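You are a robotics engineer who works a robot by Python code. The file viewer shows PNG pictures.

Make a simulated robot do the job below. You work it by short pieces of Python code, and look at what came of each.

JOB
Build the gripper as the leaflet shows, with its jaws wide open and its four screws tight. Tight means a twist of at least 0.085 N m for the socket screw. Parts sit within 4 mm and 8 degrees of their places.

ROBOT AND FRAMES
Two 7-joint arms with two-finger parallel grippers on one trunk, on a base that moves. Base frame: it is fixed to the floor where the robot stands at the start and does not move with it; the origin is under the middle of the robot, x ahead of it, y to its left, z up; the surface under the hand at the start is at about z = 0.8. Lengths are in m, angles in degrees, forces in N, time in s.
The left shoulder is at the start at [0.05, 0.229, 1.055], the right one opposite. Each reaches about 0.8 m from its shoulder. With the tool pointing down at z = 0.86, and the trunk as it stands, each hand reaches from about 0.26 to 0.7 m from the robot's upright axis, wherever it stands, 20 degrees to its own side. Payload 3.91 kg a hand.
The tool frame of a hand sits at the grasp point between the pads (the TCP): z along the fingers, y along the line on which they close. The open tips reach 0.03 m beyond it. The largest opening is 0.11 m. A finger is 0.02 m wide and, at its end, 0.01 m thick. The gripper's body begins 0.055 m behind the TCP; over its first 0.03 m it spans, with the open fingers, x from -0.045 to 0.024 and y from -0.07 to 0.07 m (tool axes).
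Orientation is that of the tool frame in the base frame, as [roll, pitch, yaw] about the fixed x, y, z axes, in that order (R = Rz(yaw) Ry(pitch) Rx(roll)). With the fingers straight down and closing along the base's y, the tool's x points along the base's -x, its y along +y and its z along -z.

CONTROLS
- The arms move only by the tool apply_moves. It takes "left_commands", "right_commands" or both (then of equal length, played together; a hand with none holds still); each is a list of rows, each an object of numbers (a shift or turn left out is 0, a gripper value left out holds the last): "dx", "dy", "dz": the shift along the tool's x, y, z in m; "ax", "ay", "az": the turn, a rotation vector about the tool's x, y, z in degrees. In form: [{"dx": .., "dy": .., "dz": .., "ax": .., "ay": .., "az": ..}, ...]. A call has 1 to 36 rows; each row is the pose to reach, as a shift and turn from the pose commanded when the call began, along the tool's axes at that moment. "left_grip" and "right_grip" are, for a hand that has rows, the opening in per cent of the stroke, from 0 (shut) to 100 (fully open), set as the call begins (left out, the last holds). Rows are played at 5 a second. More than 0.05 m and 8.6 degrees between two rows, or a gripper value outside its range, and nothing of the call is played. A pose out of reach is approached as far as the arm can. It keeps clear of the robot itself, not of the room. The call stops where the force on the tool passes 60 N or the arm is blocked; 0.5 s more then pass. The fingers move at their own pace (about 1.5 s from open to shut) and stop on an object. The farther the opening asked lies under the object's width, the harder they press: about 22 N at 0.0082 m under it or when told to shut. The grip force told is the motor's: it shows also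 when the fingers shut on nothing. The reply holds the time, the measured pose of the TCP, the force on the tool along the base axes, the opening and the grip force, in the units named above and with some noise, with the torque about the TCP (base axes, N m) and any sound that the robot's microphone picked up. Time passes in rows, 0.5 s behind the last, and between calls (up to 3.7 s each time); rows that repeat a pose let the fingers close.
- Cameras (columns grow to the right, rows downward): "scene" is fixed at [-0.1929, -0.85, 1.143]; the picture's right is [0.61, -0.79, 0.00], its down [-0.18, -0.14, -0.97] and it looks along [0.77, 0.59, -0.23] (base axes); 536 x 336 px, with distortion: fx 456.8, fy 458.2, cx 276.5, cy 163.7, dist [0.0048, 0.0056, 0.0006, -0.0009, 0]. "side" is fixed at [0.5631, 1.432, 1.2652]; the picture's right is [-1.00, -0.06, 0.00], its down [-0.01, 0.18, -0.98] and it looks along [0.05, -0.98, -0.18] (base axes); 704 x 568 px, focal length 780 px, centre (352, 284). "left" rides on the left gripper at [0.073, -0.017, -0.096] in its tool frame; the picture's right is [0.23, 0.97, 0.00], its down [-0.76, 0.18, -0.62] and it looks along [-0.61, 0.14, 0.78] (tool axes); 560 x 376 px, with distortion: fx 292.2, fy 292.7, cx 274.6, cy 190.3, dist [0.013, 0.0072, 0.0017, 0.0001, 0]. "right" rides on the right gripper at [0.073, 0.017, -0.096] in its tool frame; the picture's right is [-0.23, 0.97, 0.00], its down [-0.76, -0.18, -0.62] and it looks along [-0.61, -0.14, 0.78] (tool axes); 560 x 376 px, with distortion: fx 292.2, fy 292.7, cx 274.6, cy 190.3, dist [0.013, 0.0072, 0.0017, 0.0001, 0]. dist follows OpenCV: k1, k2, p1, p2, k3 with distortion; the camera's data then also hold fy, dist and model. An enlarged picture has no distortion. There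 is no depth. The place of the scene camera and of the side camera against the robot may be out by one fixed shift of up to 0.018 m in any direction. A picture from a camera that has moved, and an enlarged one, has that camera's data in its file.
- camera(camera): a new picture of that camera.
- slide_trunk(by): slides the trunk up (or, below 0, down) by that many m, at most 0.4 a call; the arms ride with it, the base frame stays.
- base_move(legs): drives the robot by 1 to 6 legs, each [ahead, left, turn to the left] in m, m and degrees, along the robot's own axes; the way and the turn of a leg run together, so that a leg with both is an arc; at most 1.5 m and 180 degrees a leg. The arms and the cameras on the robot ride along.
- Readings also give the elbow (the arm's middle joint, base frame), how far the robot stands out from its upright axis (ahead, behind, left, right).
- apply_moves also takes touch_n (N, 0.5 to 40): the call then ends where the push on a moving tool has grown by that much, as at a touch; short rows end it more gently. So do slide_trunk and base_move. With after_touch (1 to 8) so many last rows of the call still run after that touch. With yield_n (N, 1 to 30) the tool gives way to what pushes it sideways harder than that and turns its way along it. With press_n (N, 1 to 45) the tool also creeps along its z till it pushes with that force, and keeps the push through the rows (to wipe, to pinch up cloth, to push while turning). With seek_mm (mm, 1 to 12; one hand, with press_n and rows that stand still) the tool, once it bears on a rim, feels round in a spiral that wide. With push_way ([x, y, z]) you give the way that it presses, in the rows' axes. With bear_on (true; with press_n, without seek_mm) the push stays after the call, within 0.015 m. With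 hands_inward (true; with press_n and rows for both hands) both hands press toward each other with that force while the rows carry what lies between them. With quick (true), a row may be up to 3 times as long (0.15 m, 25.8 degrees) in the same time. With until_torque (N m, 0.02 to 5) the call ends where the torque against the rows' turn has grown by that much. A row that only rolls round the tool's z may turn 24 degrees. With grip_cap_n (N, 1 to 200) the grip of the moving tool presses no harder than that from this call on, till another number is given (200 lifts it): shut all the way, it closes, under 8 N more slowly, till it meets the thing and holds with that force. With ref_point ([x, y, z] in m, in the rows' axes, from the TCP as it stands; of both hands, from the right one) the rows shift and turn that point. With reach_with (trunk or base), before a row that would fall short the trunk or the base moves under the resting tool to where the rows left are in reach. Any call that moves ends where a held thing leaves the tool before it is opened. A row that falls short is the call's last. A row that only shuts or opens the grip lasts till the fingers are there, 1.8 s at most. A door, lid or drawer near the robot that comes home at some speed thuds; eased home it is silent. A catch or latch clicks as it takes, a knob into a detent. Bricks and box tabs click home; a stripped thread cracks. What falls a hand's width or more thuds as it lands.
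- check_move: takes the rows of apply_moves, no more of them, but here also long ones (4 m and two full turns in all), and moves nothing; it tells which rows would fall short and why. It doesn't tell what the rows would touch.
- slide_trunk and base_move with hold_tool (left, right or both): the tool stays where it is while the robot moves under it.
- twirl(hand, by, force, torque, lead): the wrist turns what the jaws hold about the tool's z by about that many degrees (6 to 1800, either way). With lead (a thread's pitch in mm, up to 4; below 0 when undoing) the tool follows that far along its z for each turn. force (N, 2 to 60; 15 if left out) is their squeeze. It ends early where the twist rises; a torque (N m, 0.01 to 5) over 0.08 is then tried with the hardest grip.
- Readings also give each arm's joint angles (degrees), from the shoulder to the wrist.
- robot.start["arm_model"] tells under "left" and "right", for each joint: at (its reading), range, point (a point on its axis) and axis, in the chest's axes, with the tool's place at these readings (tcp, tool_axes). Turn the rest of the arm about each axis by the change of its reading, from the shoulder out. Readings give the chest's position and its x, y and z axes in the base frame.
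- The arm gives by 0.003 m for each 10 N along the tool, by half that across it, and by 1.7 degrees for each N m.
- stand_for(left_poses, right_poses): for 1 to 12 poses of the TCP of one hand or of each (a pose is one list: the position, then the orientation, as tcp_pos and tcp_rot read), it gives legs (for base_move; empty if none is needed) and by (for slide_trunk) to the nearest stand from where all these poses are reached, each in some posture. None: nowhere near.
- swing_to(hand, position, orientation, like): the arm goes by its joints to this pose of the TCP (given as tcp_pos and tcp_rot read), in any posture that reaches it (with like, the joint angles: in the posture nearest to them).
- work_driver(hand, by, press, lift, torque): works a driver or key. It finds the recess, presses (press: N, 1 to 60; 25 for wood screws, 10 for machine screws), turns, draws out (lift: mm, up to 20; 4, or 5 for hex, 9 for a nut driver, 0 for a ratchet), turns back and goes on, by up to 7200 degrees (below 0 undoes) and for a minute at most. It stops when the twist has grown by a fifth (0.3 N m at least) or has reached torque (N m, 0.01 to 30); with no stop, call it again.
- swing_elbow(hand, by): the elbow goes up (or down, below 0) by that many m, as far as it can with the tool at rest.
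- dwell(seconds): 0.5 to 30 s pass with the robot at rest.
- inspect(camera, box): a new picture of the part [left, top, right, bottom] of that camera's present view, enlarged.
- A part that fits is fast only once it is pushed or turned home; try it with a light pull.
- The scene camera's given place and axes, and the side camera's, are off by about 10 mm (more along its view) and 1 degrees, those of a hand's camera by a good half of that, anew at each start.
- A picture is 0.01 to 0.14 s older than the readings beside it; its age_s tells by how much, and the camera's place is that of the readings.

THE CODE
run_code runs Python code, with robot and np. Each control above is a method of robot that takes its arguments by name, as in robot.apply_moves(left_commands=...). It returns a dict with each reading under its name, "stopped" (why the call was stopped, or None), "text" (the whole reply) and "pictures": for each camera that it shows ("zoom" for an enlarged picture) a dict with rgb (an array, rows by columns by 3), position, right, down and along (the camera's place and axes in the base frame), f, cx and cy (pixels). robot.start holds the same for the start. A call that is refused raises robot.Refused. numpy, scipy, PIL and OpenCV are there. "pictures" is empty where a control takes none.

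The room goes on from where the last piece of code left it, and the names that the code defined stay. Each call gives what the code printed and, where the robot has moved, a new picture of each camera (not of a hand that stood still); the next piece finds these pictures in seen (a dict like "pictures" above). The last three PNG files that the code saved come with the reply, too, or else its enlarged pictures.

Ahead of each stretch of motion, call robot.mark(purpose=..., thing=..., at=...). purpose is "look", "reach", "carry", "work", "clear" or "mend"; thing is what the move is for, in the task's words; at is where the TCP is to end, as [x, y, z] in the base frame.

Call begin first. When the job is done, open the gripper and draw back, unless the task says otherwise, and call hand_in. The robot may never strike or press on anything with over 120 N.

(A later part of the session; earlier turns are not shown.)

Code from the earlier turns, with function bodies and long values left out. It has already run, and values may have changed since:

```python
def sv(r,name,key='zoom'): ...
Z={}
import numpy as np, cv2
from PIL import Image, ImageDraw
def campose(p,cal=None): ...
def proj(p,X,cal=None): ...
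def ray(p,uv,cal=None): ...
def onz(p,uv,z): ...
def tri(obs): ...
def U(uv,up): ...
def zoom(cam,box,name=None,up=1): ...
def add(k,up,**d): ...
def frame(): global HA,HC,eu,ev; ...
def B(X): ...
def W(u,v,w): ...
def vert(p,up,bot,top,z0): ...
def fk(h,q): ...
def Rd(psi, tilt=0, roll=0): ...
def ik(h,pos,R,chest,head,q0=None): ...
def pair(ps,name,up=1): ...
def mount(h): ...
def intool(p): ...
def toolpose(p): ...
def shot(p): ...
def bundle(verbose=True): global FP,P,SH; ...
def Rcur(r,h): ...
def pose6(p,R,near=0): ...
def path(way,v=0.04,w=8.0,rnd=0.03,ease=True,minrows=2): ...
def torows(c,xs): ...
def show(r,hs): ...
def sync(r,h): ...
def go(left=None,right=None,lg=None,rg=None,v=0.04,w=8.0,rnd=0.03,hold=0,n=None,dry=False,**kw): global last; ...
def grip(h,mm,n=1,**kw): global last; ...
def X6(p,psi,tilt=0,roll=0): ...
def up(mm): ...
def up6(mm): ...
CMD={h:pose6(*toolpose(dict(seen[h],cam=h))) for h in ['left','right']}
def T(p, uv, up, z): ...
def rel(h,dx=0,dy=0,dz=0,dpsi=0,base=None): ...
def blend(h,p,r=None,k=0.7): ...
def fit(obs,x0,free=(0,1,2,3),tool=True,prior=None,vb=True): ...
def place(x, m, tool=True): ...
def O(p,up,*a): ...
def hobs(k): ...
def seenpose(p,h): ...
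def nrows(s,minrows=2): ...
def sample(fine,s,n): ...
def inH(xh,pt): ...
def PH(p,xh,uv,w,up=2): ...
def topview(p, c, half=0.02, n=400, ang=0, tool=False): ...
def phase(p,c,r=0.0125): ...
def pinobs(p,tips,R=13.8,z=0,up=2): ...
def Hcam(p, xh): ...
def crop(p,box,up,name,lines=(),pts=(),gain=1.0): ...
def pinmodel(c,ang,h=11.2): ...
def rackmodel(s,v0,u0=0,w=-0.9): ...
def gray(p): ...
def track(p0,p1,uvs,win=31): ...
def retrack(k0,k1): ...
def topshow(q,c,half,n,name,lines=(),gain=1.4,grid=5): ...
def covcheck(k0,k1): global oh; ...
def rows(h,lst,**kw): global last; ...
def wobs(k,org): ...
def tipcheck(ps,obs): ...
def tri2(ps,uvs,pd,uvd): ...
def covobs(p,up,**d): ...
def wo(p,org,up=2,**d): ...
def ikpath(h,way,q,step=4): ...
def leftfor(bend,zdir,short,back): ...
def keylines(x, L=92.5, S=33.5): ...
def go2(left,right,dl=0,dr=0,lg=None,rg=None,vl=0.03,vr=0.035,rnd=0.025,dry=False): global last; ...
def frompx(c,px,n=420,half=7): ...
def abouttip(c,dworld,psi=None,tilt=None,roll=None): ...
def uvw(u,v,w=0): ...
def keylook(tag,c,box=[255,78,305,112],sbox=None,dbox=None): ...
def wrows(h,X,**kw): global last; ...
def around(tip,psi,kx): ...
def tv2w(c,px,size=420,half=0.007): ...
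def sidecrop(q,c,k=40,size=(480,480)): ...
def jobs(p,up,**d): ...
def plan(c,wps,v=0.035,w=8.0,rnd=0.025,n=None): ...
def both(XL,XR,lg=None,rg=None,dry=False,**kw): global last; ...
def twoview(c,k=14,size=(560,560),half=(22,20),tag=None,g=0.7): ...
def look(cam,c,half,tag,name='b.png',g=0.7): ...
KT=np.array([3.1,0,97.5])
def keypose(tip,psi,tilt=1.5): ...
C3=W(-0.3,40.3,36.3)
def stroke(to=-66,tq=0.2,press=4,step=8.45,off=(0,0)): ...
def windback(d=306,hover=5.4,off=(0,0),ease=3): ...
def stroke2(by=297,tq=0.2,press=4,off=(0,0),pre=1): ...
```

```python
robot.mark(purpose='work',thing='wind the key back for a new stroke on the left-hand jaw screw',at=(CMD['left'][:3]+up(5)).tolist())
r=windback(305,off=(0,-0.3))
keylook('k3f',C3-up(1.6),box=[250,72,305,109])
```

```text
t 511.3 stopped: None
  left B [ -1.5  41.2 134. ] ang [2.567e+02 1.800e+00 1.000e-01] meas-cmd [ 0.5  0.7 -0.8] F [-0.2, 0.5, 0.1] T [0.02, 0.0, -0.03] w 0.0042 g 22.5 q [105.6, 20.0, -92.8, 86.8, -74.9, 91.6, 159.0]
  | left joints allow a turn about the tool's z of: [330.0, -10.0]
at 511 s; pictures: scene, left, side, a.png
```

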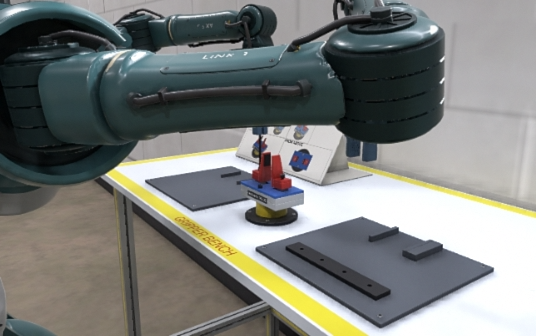

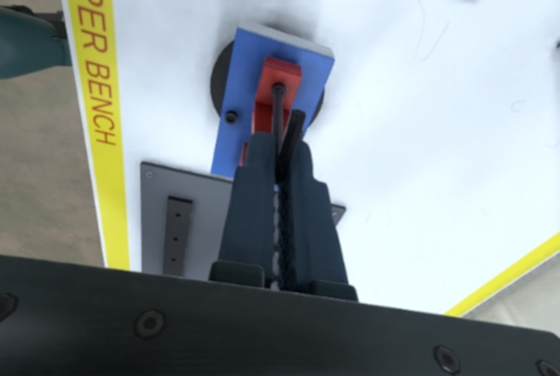

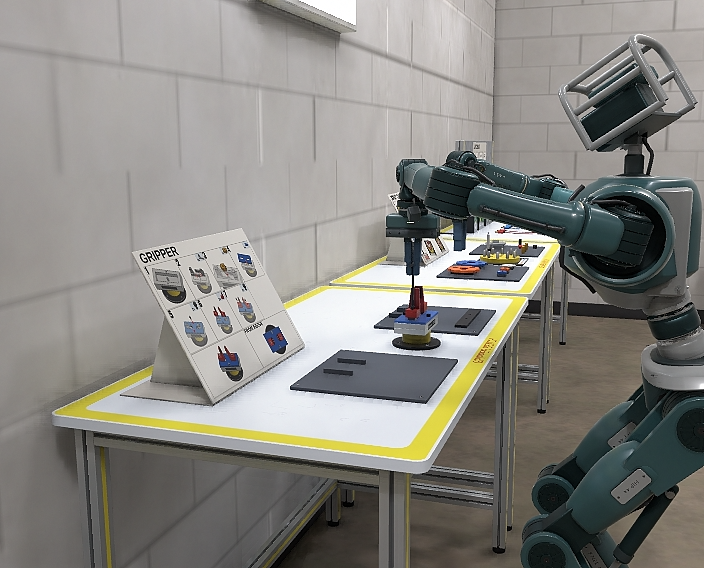

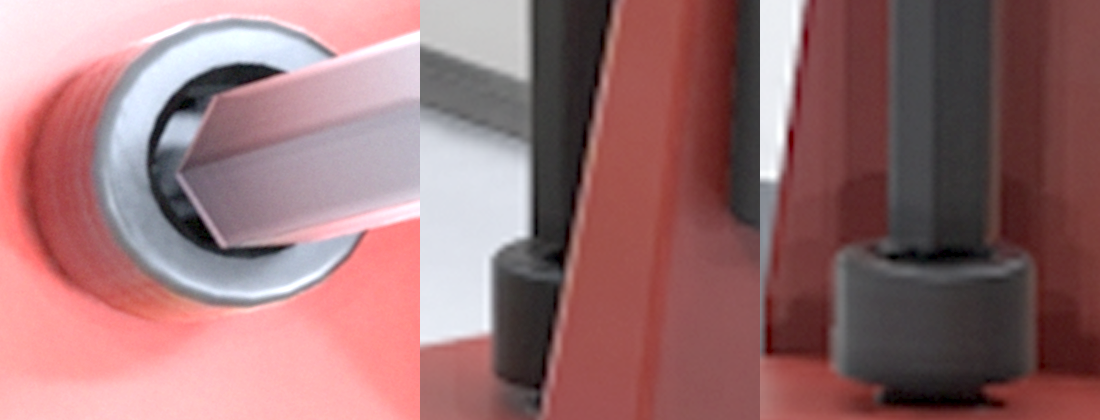

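```python
robot.mark(purpose='work',thing='drive the left-hand jaw screw in',at=(CMD['left'][:3]-up(4)).tolist())
r=stroke2(289,pre=2,off=(0.35,0.15))
keylook('k3g',C3-up(2.4),box=[250,74,305,111])
```

```text
t 519.0 stopped: None
  left B [1.000e-01 4.160e+01 1.294e+02] ang [-32.5   2.   -0.3] meas-cmd [ 1.3  0.2 -5.4] F [0.1, -0.2, 3.0] T [-0.04, -0.03, 0.04] w 0.0042 g 22.0 q [95.5, 19.4, -79.9, 88.1, -86.6, 100.7, -127.8]
  | left joints allow a turn about the tool's z of: [40.0, -300.0]
at 519 s; pictures: scene, left, side, a.png
```

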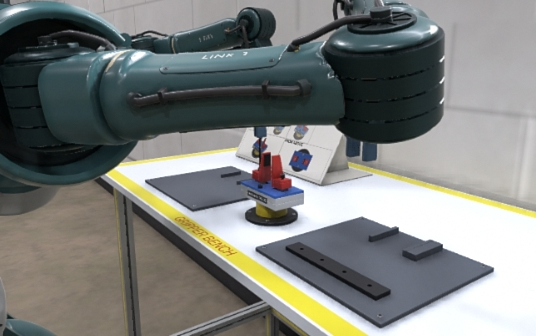

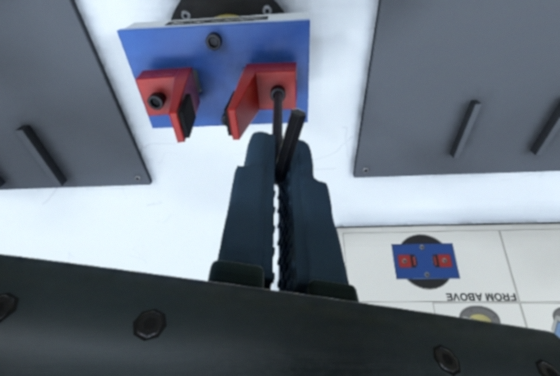

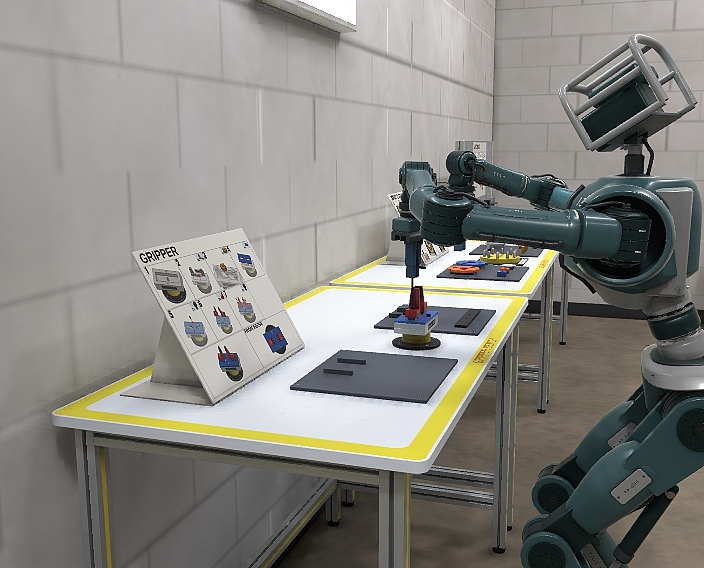

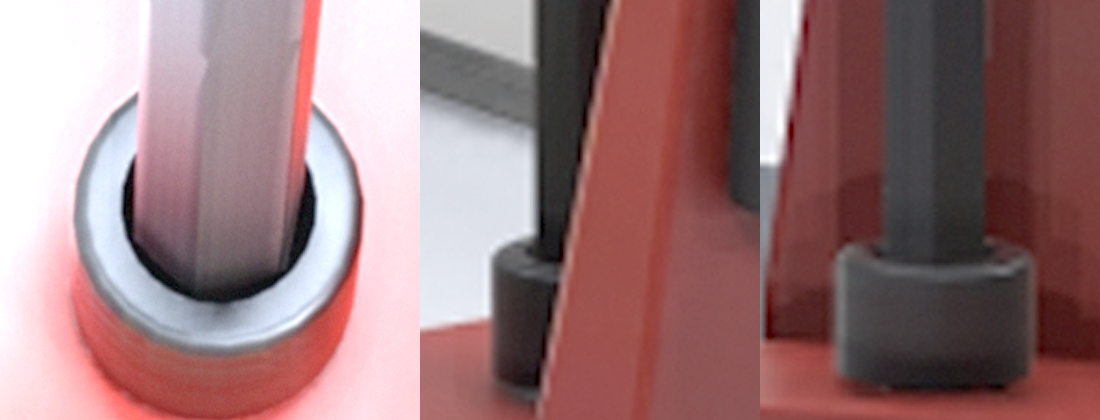

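```python
robot.mark(purpose='work',thing='wind the key back for a new stroke on the left-hand jaw screw',at=(CMD['left'][:3]+up(5)).tolist())
r=windback(245,off=(0.1,-0.3))
keylook('k3h',C3-up(2.4),box=[250,72,305,109])
```

```text
t 523.0 stopped: None
  left B [ -1.7  39.9 133.8] ang [2.132e+02 1.600e+00 1.000e-01] meas-cmd [ 0.  -0.4 -1. ] F [-0.7, -1.0, -0.1] T [-0.03, 0.0, 0.02] w 0.0042 g 21.6 q [101.6, 19.4, -87.8, 85.8, -78.1, 96.0, 115.9]
  | left joints allow a turn about the tool's z of: [280.0, -60.0]
at 523 s; pictures: scene, left, side, a.png
```

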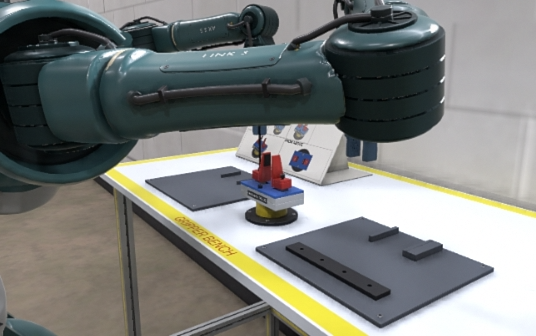

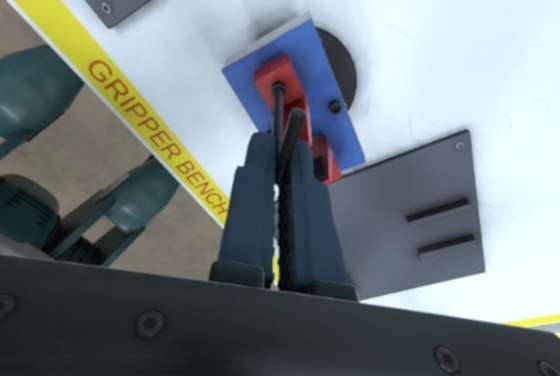

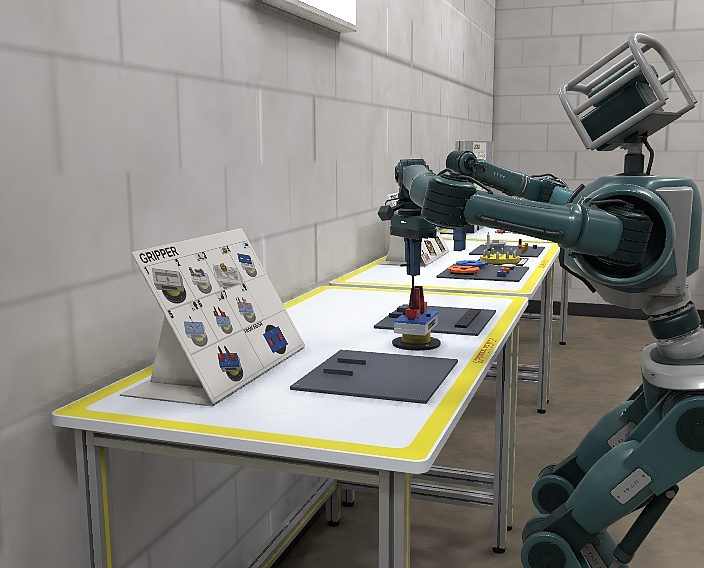

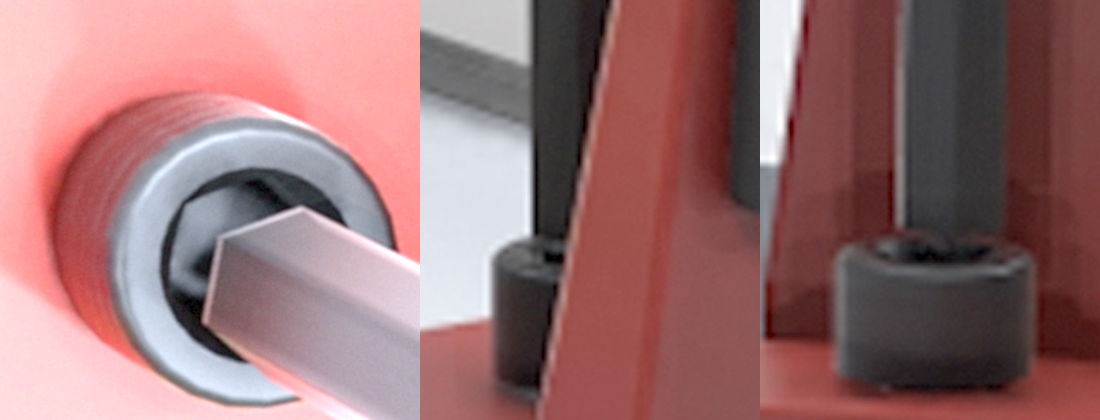

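```python
robot.mark(purpose='work',thing='drive the left-hand jaw screw in',at=(CMD['left'][:3]-up(4)).tolist())
r=stroke2(276,pre=3,off=(0.7,0.45))
keylook('k3i',C3-up(3.1),box=[250,74,305,111])
```

```text
t 530.8 stopped: None
  left B [ -0.4  40.1 128.7] ang [-63.1   1.6  -0.4] meas-cmd [-0.3 -0.7 -6.1] F [0.2, 0.4, 5.4] T [-0.02, -0.03, 0.03] w 0.0042 g 21.9 q [94.1, 19.3, -78.5, 87.3, -86.9, 101.4, -159.1]
  | left joints allow a turn about the tool's z of: [10.0, -330.0]
at 531 s; pictures: scene, left, side, a.png
```

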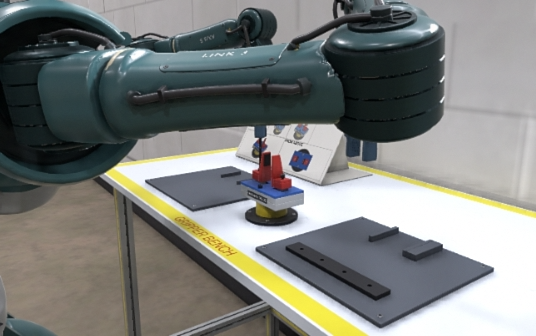

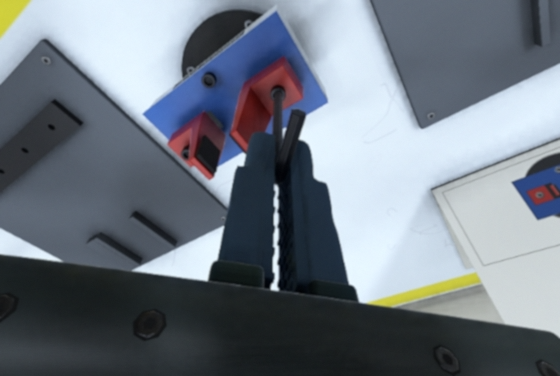

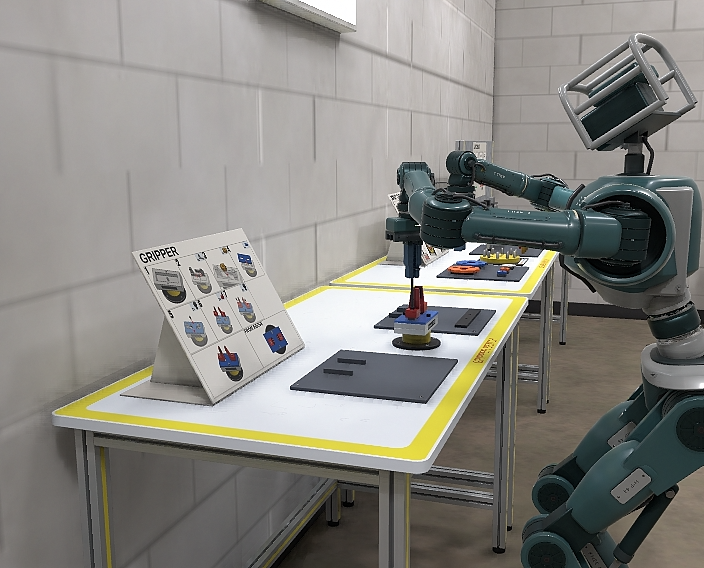

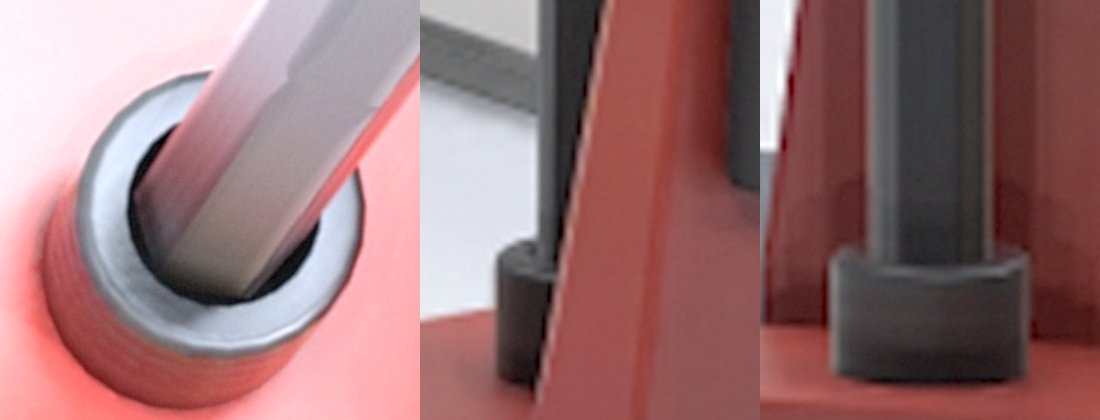

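```python
robot.mark(purpose='work',thing='wind the key back for a new stroke on the left-hand jaw screw',at=(CMD['left'][:3]+up(5)).tolist())
r=windback(305,off=(0.0,-0.3))
keylook('k3j',C3-up(3.1),box=[250,72,305,109])
```

```text
t 535.5 stopped: None
  left B [  1.5  39.8 133.1] ang [2.419e+02 1.900e+00 1.000e-01] meas-cmd [ 2.  -1.1 -1. ] F [-0.3, -0.2, -1.1] T [-0.01, 0.01, -0.02] w 0.0042 g 21.6 q [107.3, 19.6, -95.6, 86.1, -72.8, 89.9, 143.3]
  | left joints allow a turn about the tool's z of: [310.0, -30.0]
at 535 s; pictures: scene, left, side, a.png
```

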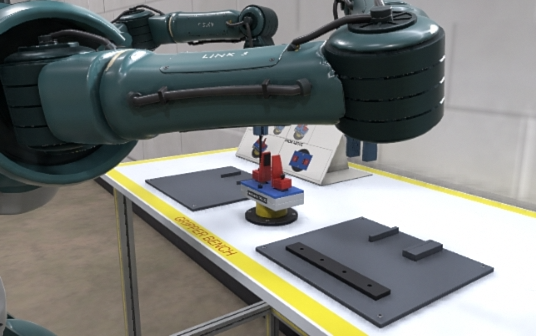

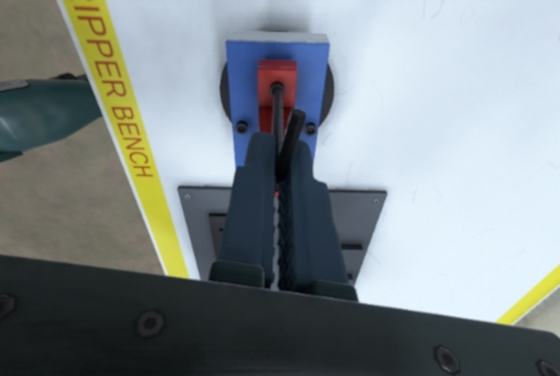

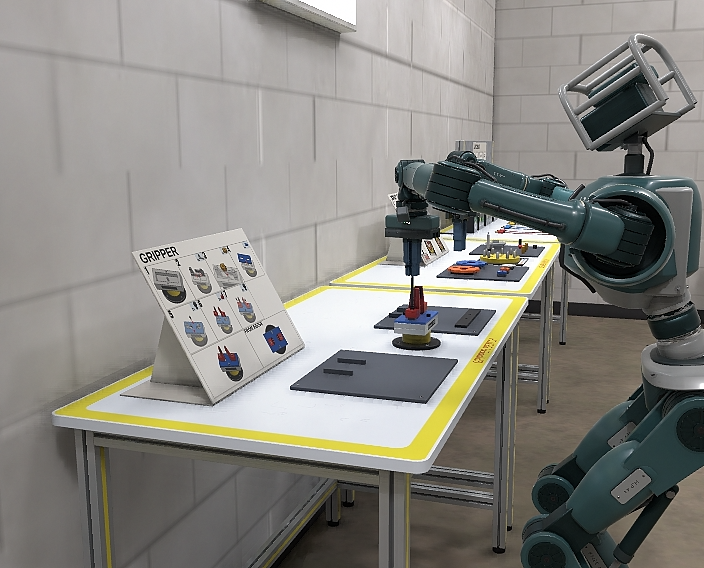

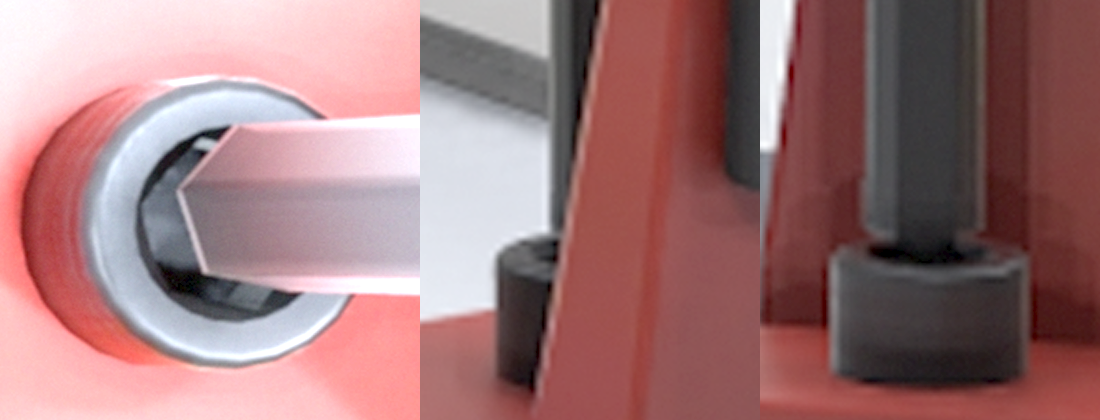

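```python
robot.mark(purpose='work',thing='tighten the left-hand jaw screw',at=(CMD['left'][:3]-up(4)).tolist())
r=stroke2(272,pre=3,off=(-0.45,0.3),tq=0.2)
keylook('k3k',C3-up(3.5),box=[250,74,305,111])
```

```text
t 543.0 stopped: None
  left B [ -0.3  40.1 127.6] ang [-30.4   1.5   0. ] meas-cmd [ 0.1 -1.3 -6.5] F [0.0, 0.5, 2.5] T [0.02, -0.02, 0.03] w 0.0042 g 21.9 q [96.3, 19.2, -81.4, 87.4, -85.6, 100.0, -126.0]
  | left joints allow a turn about the tool's z of: [40.0, -300.0]
at 543 s; pictures: scene, left, side, a.png
```

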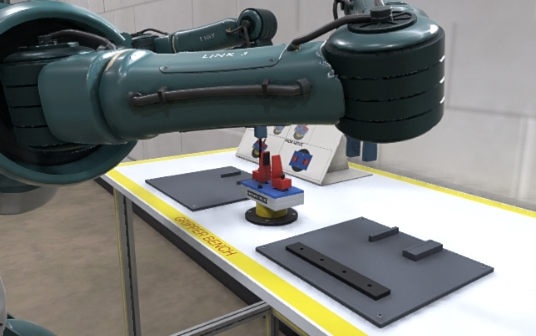

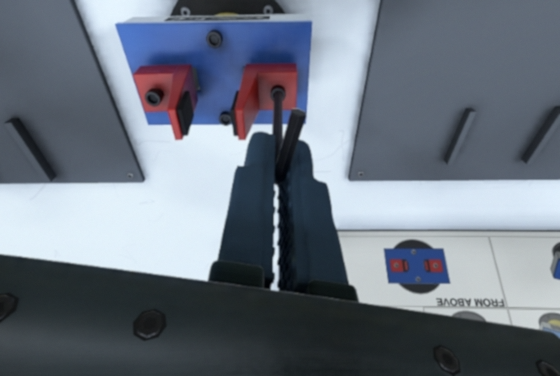

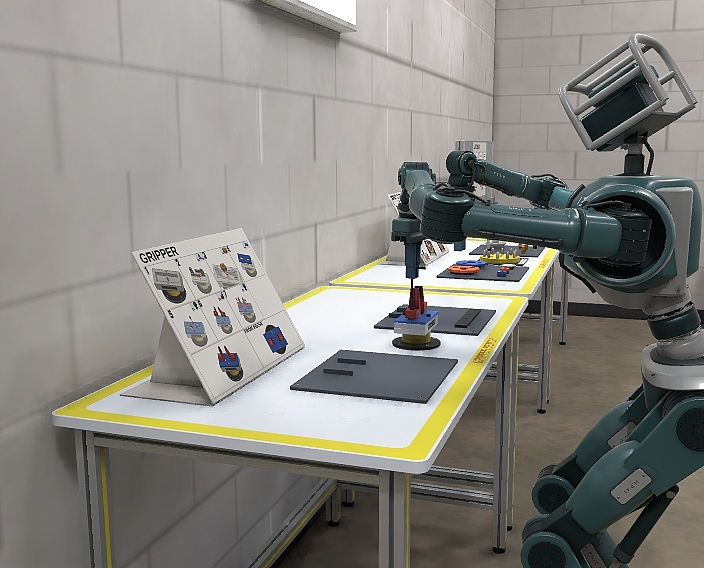

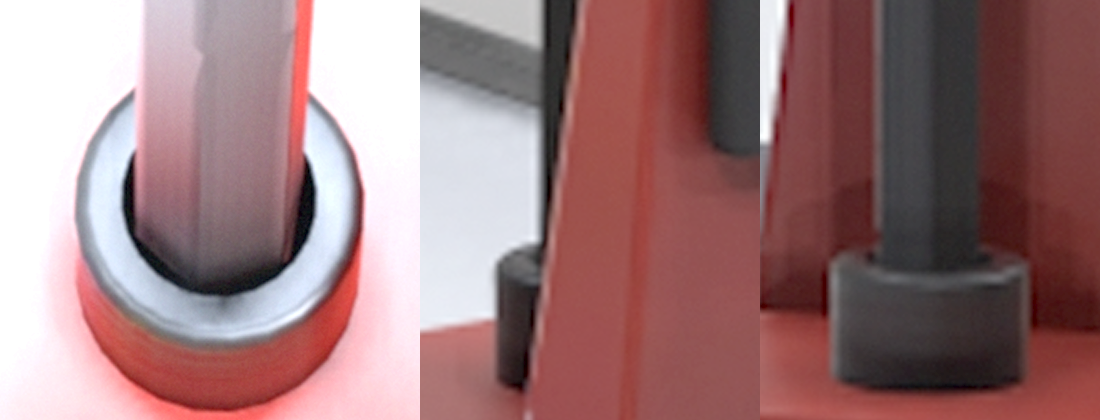

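```python
robot.mark(purpose='work',thing='wind the key back for a new stroke on the left-hand jaw screw',at=(CMD['left'][:3]+up(5)).tolist())
r=windback(185,off=(0.0,-0.2),hover=5.0)
keylook('k3l',C3-up(3.8),box=[250,72,305,109])
```

```text
t 546.2 stopped: None
  left B [ -1.5  40.2 130.2] ang [155.1   1.5   0. ] meas-cmd [ 0.1 -0.8 -2.4] F [-0.3, 0.2, -0.6] T [-0.02, 0.02, 0.01] w 0.0042 g 21.8 q [100.7, 18.4, -87.5, 84.8, -79.2, 97.5, 57.7]
  | left joints allow a turn about the tool's z of: [230.0, -140.0]
at 546 s; pictures: scene, left, side, a.png
```

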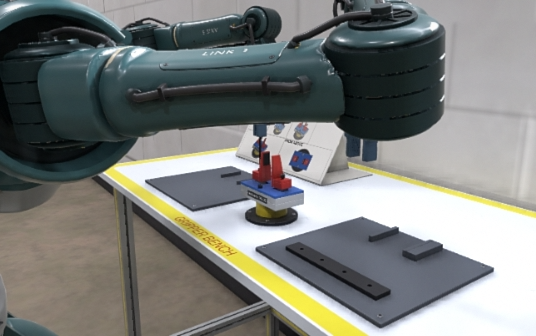

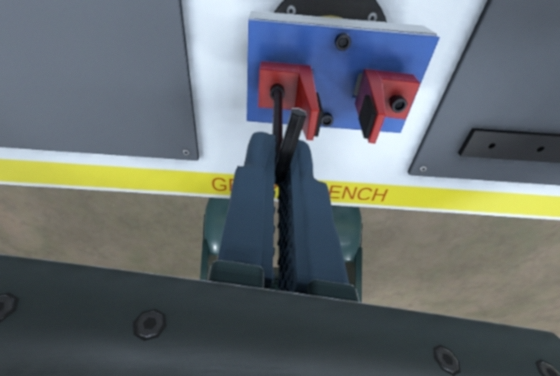

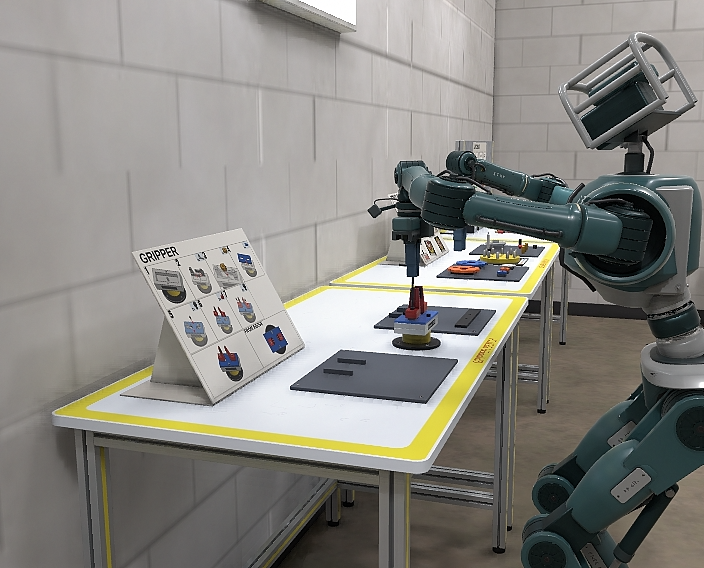

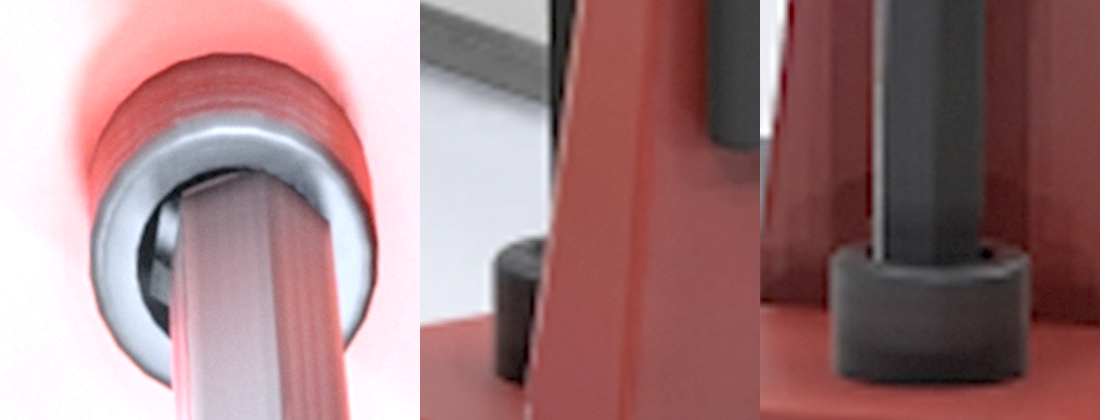

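```python
robot.mark(purpose='work',thing='tighten the left-hand jaw screw',at=(CMD['left'][:3]-up(4)).tolist())
c=CMD['left'].copy(); o=uvw(-0.35,0.45,0)
X=[abouttip(c,o)]*3+[abouttip(c,o,psi=c[3]-6.4*k) for k in range(1,34)]
r=wrows('left',X,press_n=4,until_torque=0.2)
print([l for l in r['text'].split('\n') if 'sound' in l or 'heard' in l or 'crack' in l], CMD['left'])
keylook('k3m',C3-up(4.0),box=[250,74,305,111])
```

```text
t 556.0 stopped: stopped in row 30 (left hand): the torque grew by the amount asked; the commanded pose is now the measured one
  left B [ -0.6  42.4 127.7] ang [-10.1   1.8  -0.3] meas-cmd [ 0.8  0.9 -4.9] F [0.3, -0.2, -1.0] T [-0.01, -0.03, 0.02] w 0.0042 g 22.5 q [95.9, 19.6, -81.3, 88.3, -86.2, 99.9, -105.4]
  | left joints allow a turn about the tool's z of: [60.0, -280.0] / stopped in row 30 (left hand): the torque grew by the amount asked; the commanded pose is now the measured one
[] [  0.5273  -0.2522   0.9899 -10.1      1.8     -0.3   ]
at 556 s; pictures: scene, left, side, a.png
```

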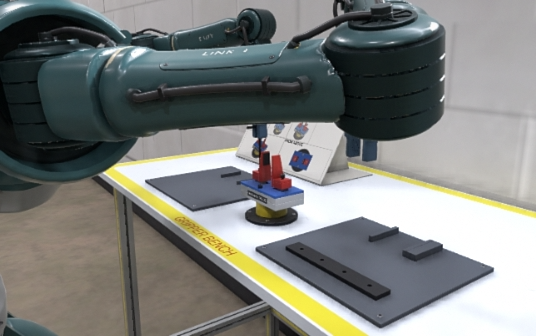

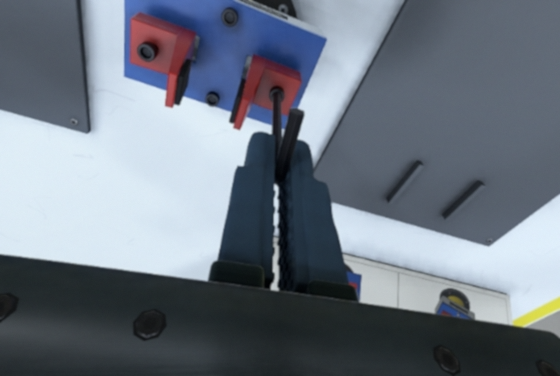

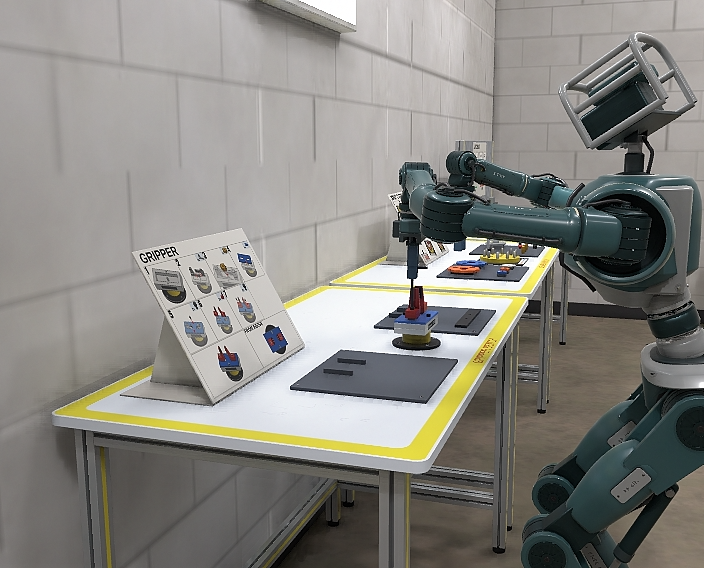

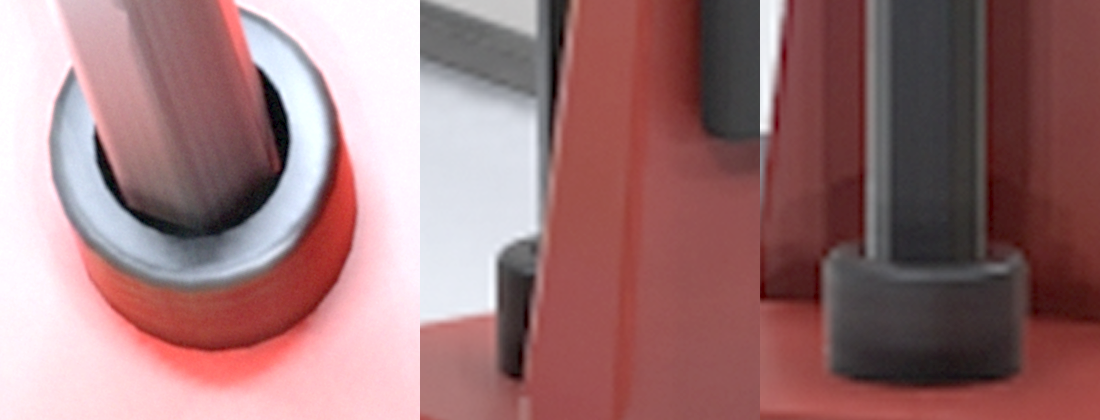

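```python
c=CMD['left'].copy()
X=[abouttip(c,uvw(0,0,0),psi=c[3]-2.5*k) for k in range(1,5)]
r=wrows('left',X+[X[-1]],press_n=4,until_torque=0.32)
print([l for l in r['text'].split('\n') if 'sound' in l or 'heard' in l or 'crack' in l])
p=zoom('left',[118,25,185,70]); Z['s4sock']=p
C4=W(-0.6,-38.7,36.3); print(proj(p,C4))
im=topview(p,C4,0.009,720,HA).astype(float); im=np.clip((im/np.percentile(im[200:520,200:520],98))**0.7*255,0,255).astype(np.uint8)
Image.fromarray(im).save('a.png')
```

```text
t 557.5 stopped: None
  left B [ -0.7  42.2 127.7] ang [-19.6   1.6  -0.3] meas-cmd [-0.2 -0.1  0. ] F [-0.3, -1.0, 3.2] T [0.07, 0.04, 0.22] w 0.005 g 22.2 q [95.7, 19.6, -81.1, 88.3, -86.4, 100.0, -114.9]
  | left joints allow a turn about the tool's z of: [50.0, -290.0]
[]
[209.29228557 413.65145344]
at 558 s; pictures: scene, left, side, a.png
```

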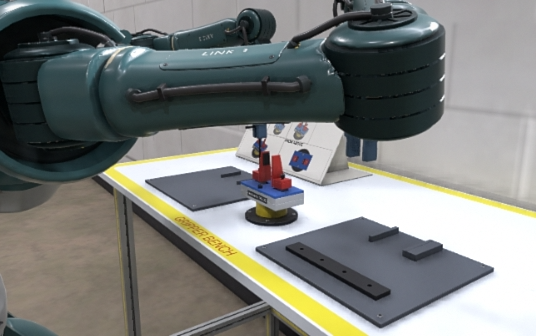

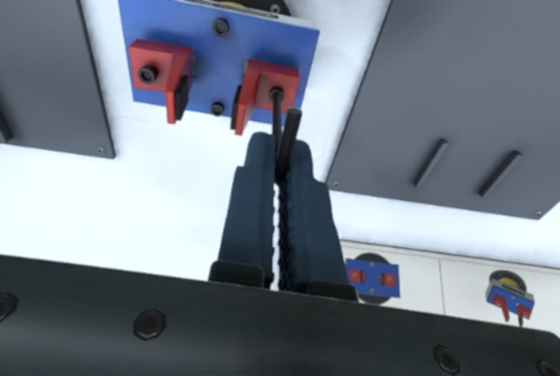

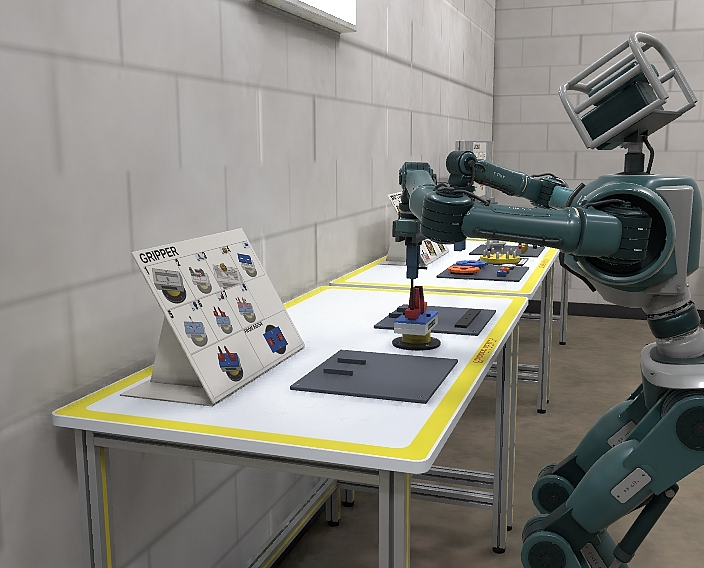

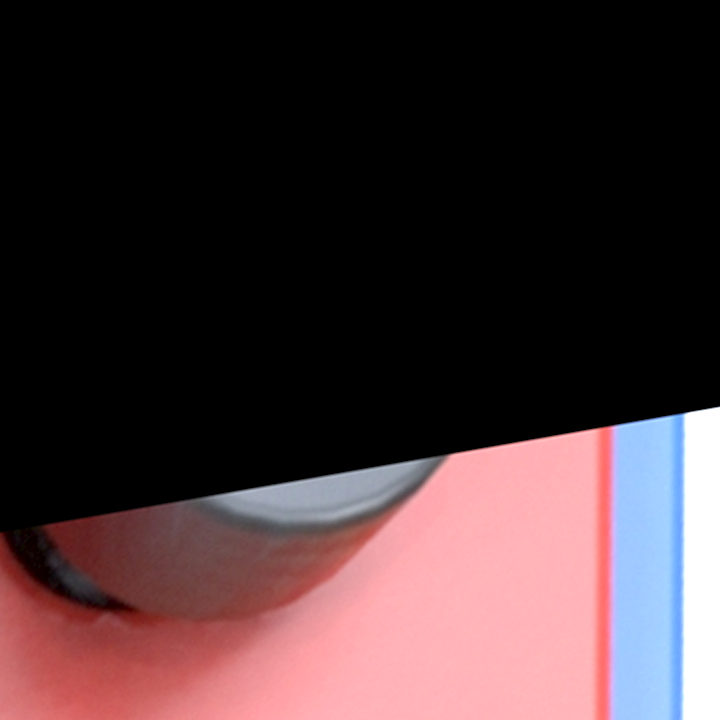

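```python
p=zoom('left',[118,53,185,98]); Z['s4sock']=p
im=topview(p,C4,0.009,720,HA).astype(float); im=np.clip((im/np.percentile(im[200:520,200:520],98))**0.7*255,0,255).astype(np.uint8)
Image.fromarray(im).save('a.png')
twoview(W(-0.4,0,32),k=5,half=(45,40),tag='both1')
import shutil; shutil.copy('a.png','b.png'); Image.fromarray(im).save('a.png')
```

```text
at 558 s; pictures: b.png, a.png
```

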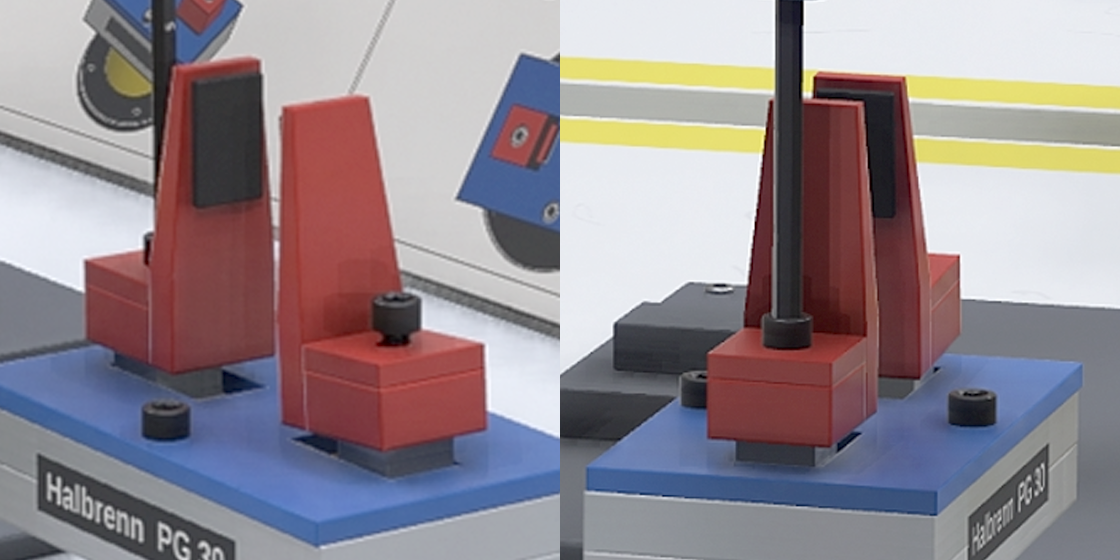

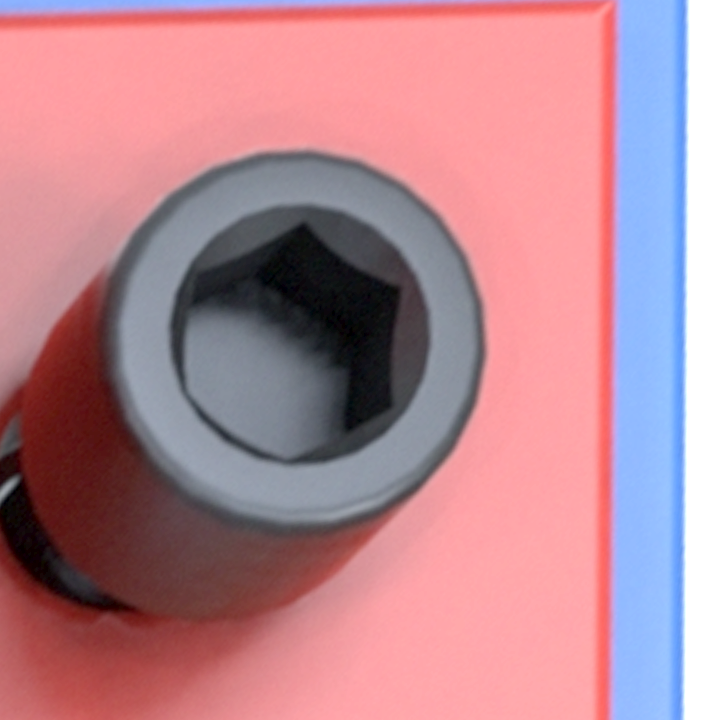

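```python
c=CMD['left'].copy(); p0=c[3]
X=[abouttip(c,up(0.5),psi=p0+4),abouttip(c,up(1.2),psi=p0+8),abouttip(c,up(3.5),psi=p0+8),abouttip(c,up(7.5),psi=p0+8)]
tl=keypose(W(-0.9,-38.0,36.3+4.5),219.2)
def tipof(x): return x[:3]+Rd(*x[3:])@KT/1000
wp=[X[-1],keypose(W(-0.6,42,92),45),keypose(W(-0.9,-40,92),150),tl]
X+=plan(X[-1],wp[1:],v=0.03,w=8.4,rnd=0.015)
print(len(X)); print([B(tipof(x)).round(0).tolist() for x in X])
robot.mark(purpose='reach',thing='right-hand jaw screw, with the hex key',at=tl[:3].tolist())
ok=all(B(tipof(x))[2]>77 for x in X if abs(B(tipof(x))[1])<30)
print(ok)
if ok:
    r=wrows('left',(X+[X[-1]])[:36])
    keylook('k4a',C4,box=[250,70,305,107])
```

```text
36
[[-1.0, 42.0, 31.0], [-1.0, 42.0, 31.0], [-1.0, 42.0, 34.0], [-1.0, 42.0, 38.0], [-1.0, 42.0, 39.0], [-1.0, 42.0, 42.0], [-1.0, 42.0, 47.0], [-1.0, 42.0, 53.0], [-1.0, 42.0, 61.0], [-1.0, 42.0, 68.0], [-1.0, 42.0, 76.0], [-1.0, 41.0, 83.0], [-1.0, 39.0, 88.0], [-1.0, 35.0, 91.0], [-1.0, 29.0, 92.0], [-1.0, 23.0, 92.0], [-1.0, 17.0, 92.0], [-1.0, 10.0, 92.0], [-1.0, 4.0, 92.0], [-1.0, -2.0, 92.0], [-1.0, -9.0, 92.0], [-1.0, -15.0, 92.0], [-1.0, -21.0, 92.0], [-1.0, -28.0, 92.0], [-1.0, -32.0, 91.0], [-1.0, -36.0, 88.0], [-1.0, -38.0, 85.0], [-1.0, -39.0, 80.0], [-1.0, -39.0, 74.0], [-1.0, -39.0, 68.0], [-1.0, -39.0, 62.0], [-1.0, -39.0, 56.0], [-1.0, -38.0, 50.0], [-1.0, -38.0, 45.0], [-1.0, -38.0, 42.0], [-1.0, -38.0, 41.0]]
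True
t 565.1 stopped: None
  left B [ -1.2 -38.1 135.7] ang [ 2.193e+02  1.600e+00 -1.000e-01] meas-cmd [ 0.1  0.3 -2.7] F [0.2, -0.4, -0.6] T [0.0, 0.02, 0.0] w 0.0046 g 22.1 q [110.1, 5.3, -99.9, 74.7, -67.2, 87.2, 122.0]
  | left joints allow a turn about the tool's z of: [290.0, -50.0]
at 565 s; pictures: scene, left, side, a.png
```

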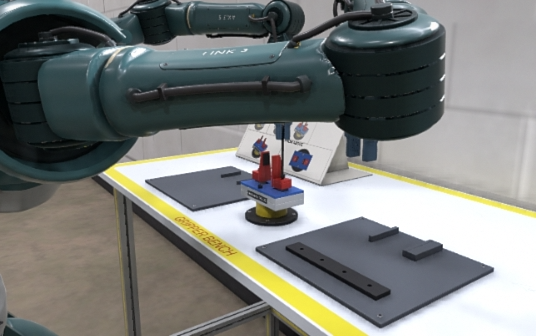

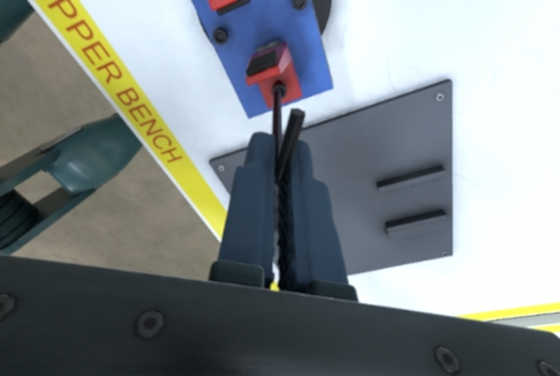

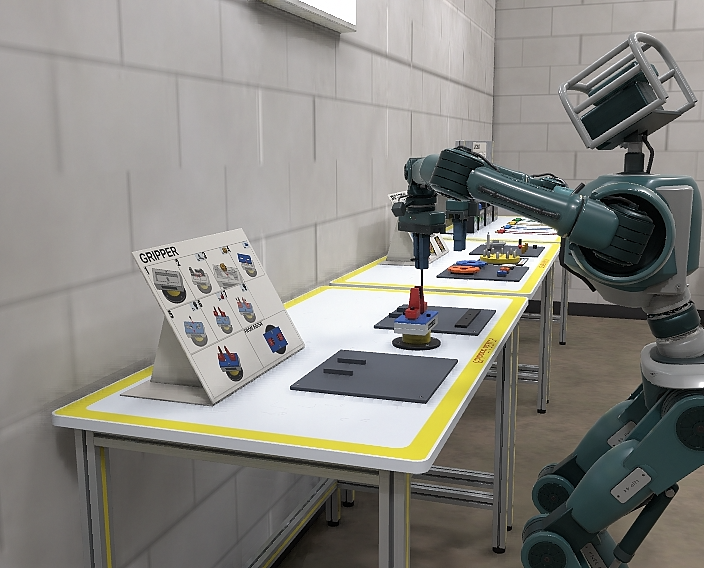

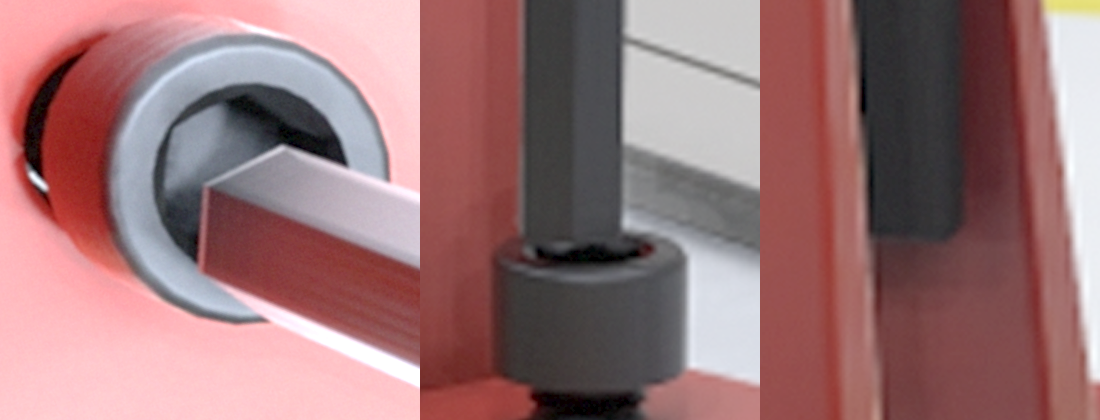

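```python
robot.mark(purpose='work',thing='hex key into the right-hand jaw screw',at=(CMD['left'][:3]+uvw(1.5,0.5,-4.5)).tolist())
c=CMD['left'].copy()
X=[abouttip(c,uvw(1.5*k,0.55*k,-d)) for k,d in ((0.6,0),(1,0.2),(1,0.8),(1,2),(1,3.5),(1,5),(1,6))]
r=wrows('left',X,touch_n=2.5)
keylook('k4b',C4,box=[250,74,305,111]); print(CMD['left'])
```

```text
t 566.7 stopped: None
  left B [  0.6 -38.  131.3] ang [ 2.193e+02  1.500e+00 -2.000e-01] meas-cmd [ 0.3 -0.2 -1.1] F [0.1, -0.1, 1.8] T [0.01, -0.02, 0.04] w 0.0046 g 22.1 q [109.6, 5.3, -100.1, 74.7, -67.6, 86.8, 121.7]
  | left joints allow a turn about the tool's z of: [290.0, -50.0]
[  0.50600176  -0.32959352   0.99457529 219.2          1.5
   0.        ]
at 567 s; pictures: scene, left, side, a.png
```

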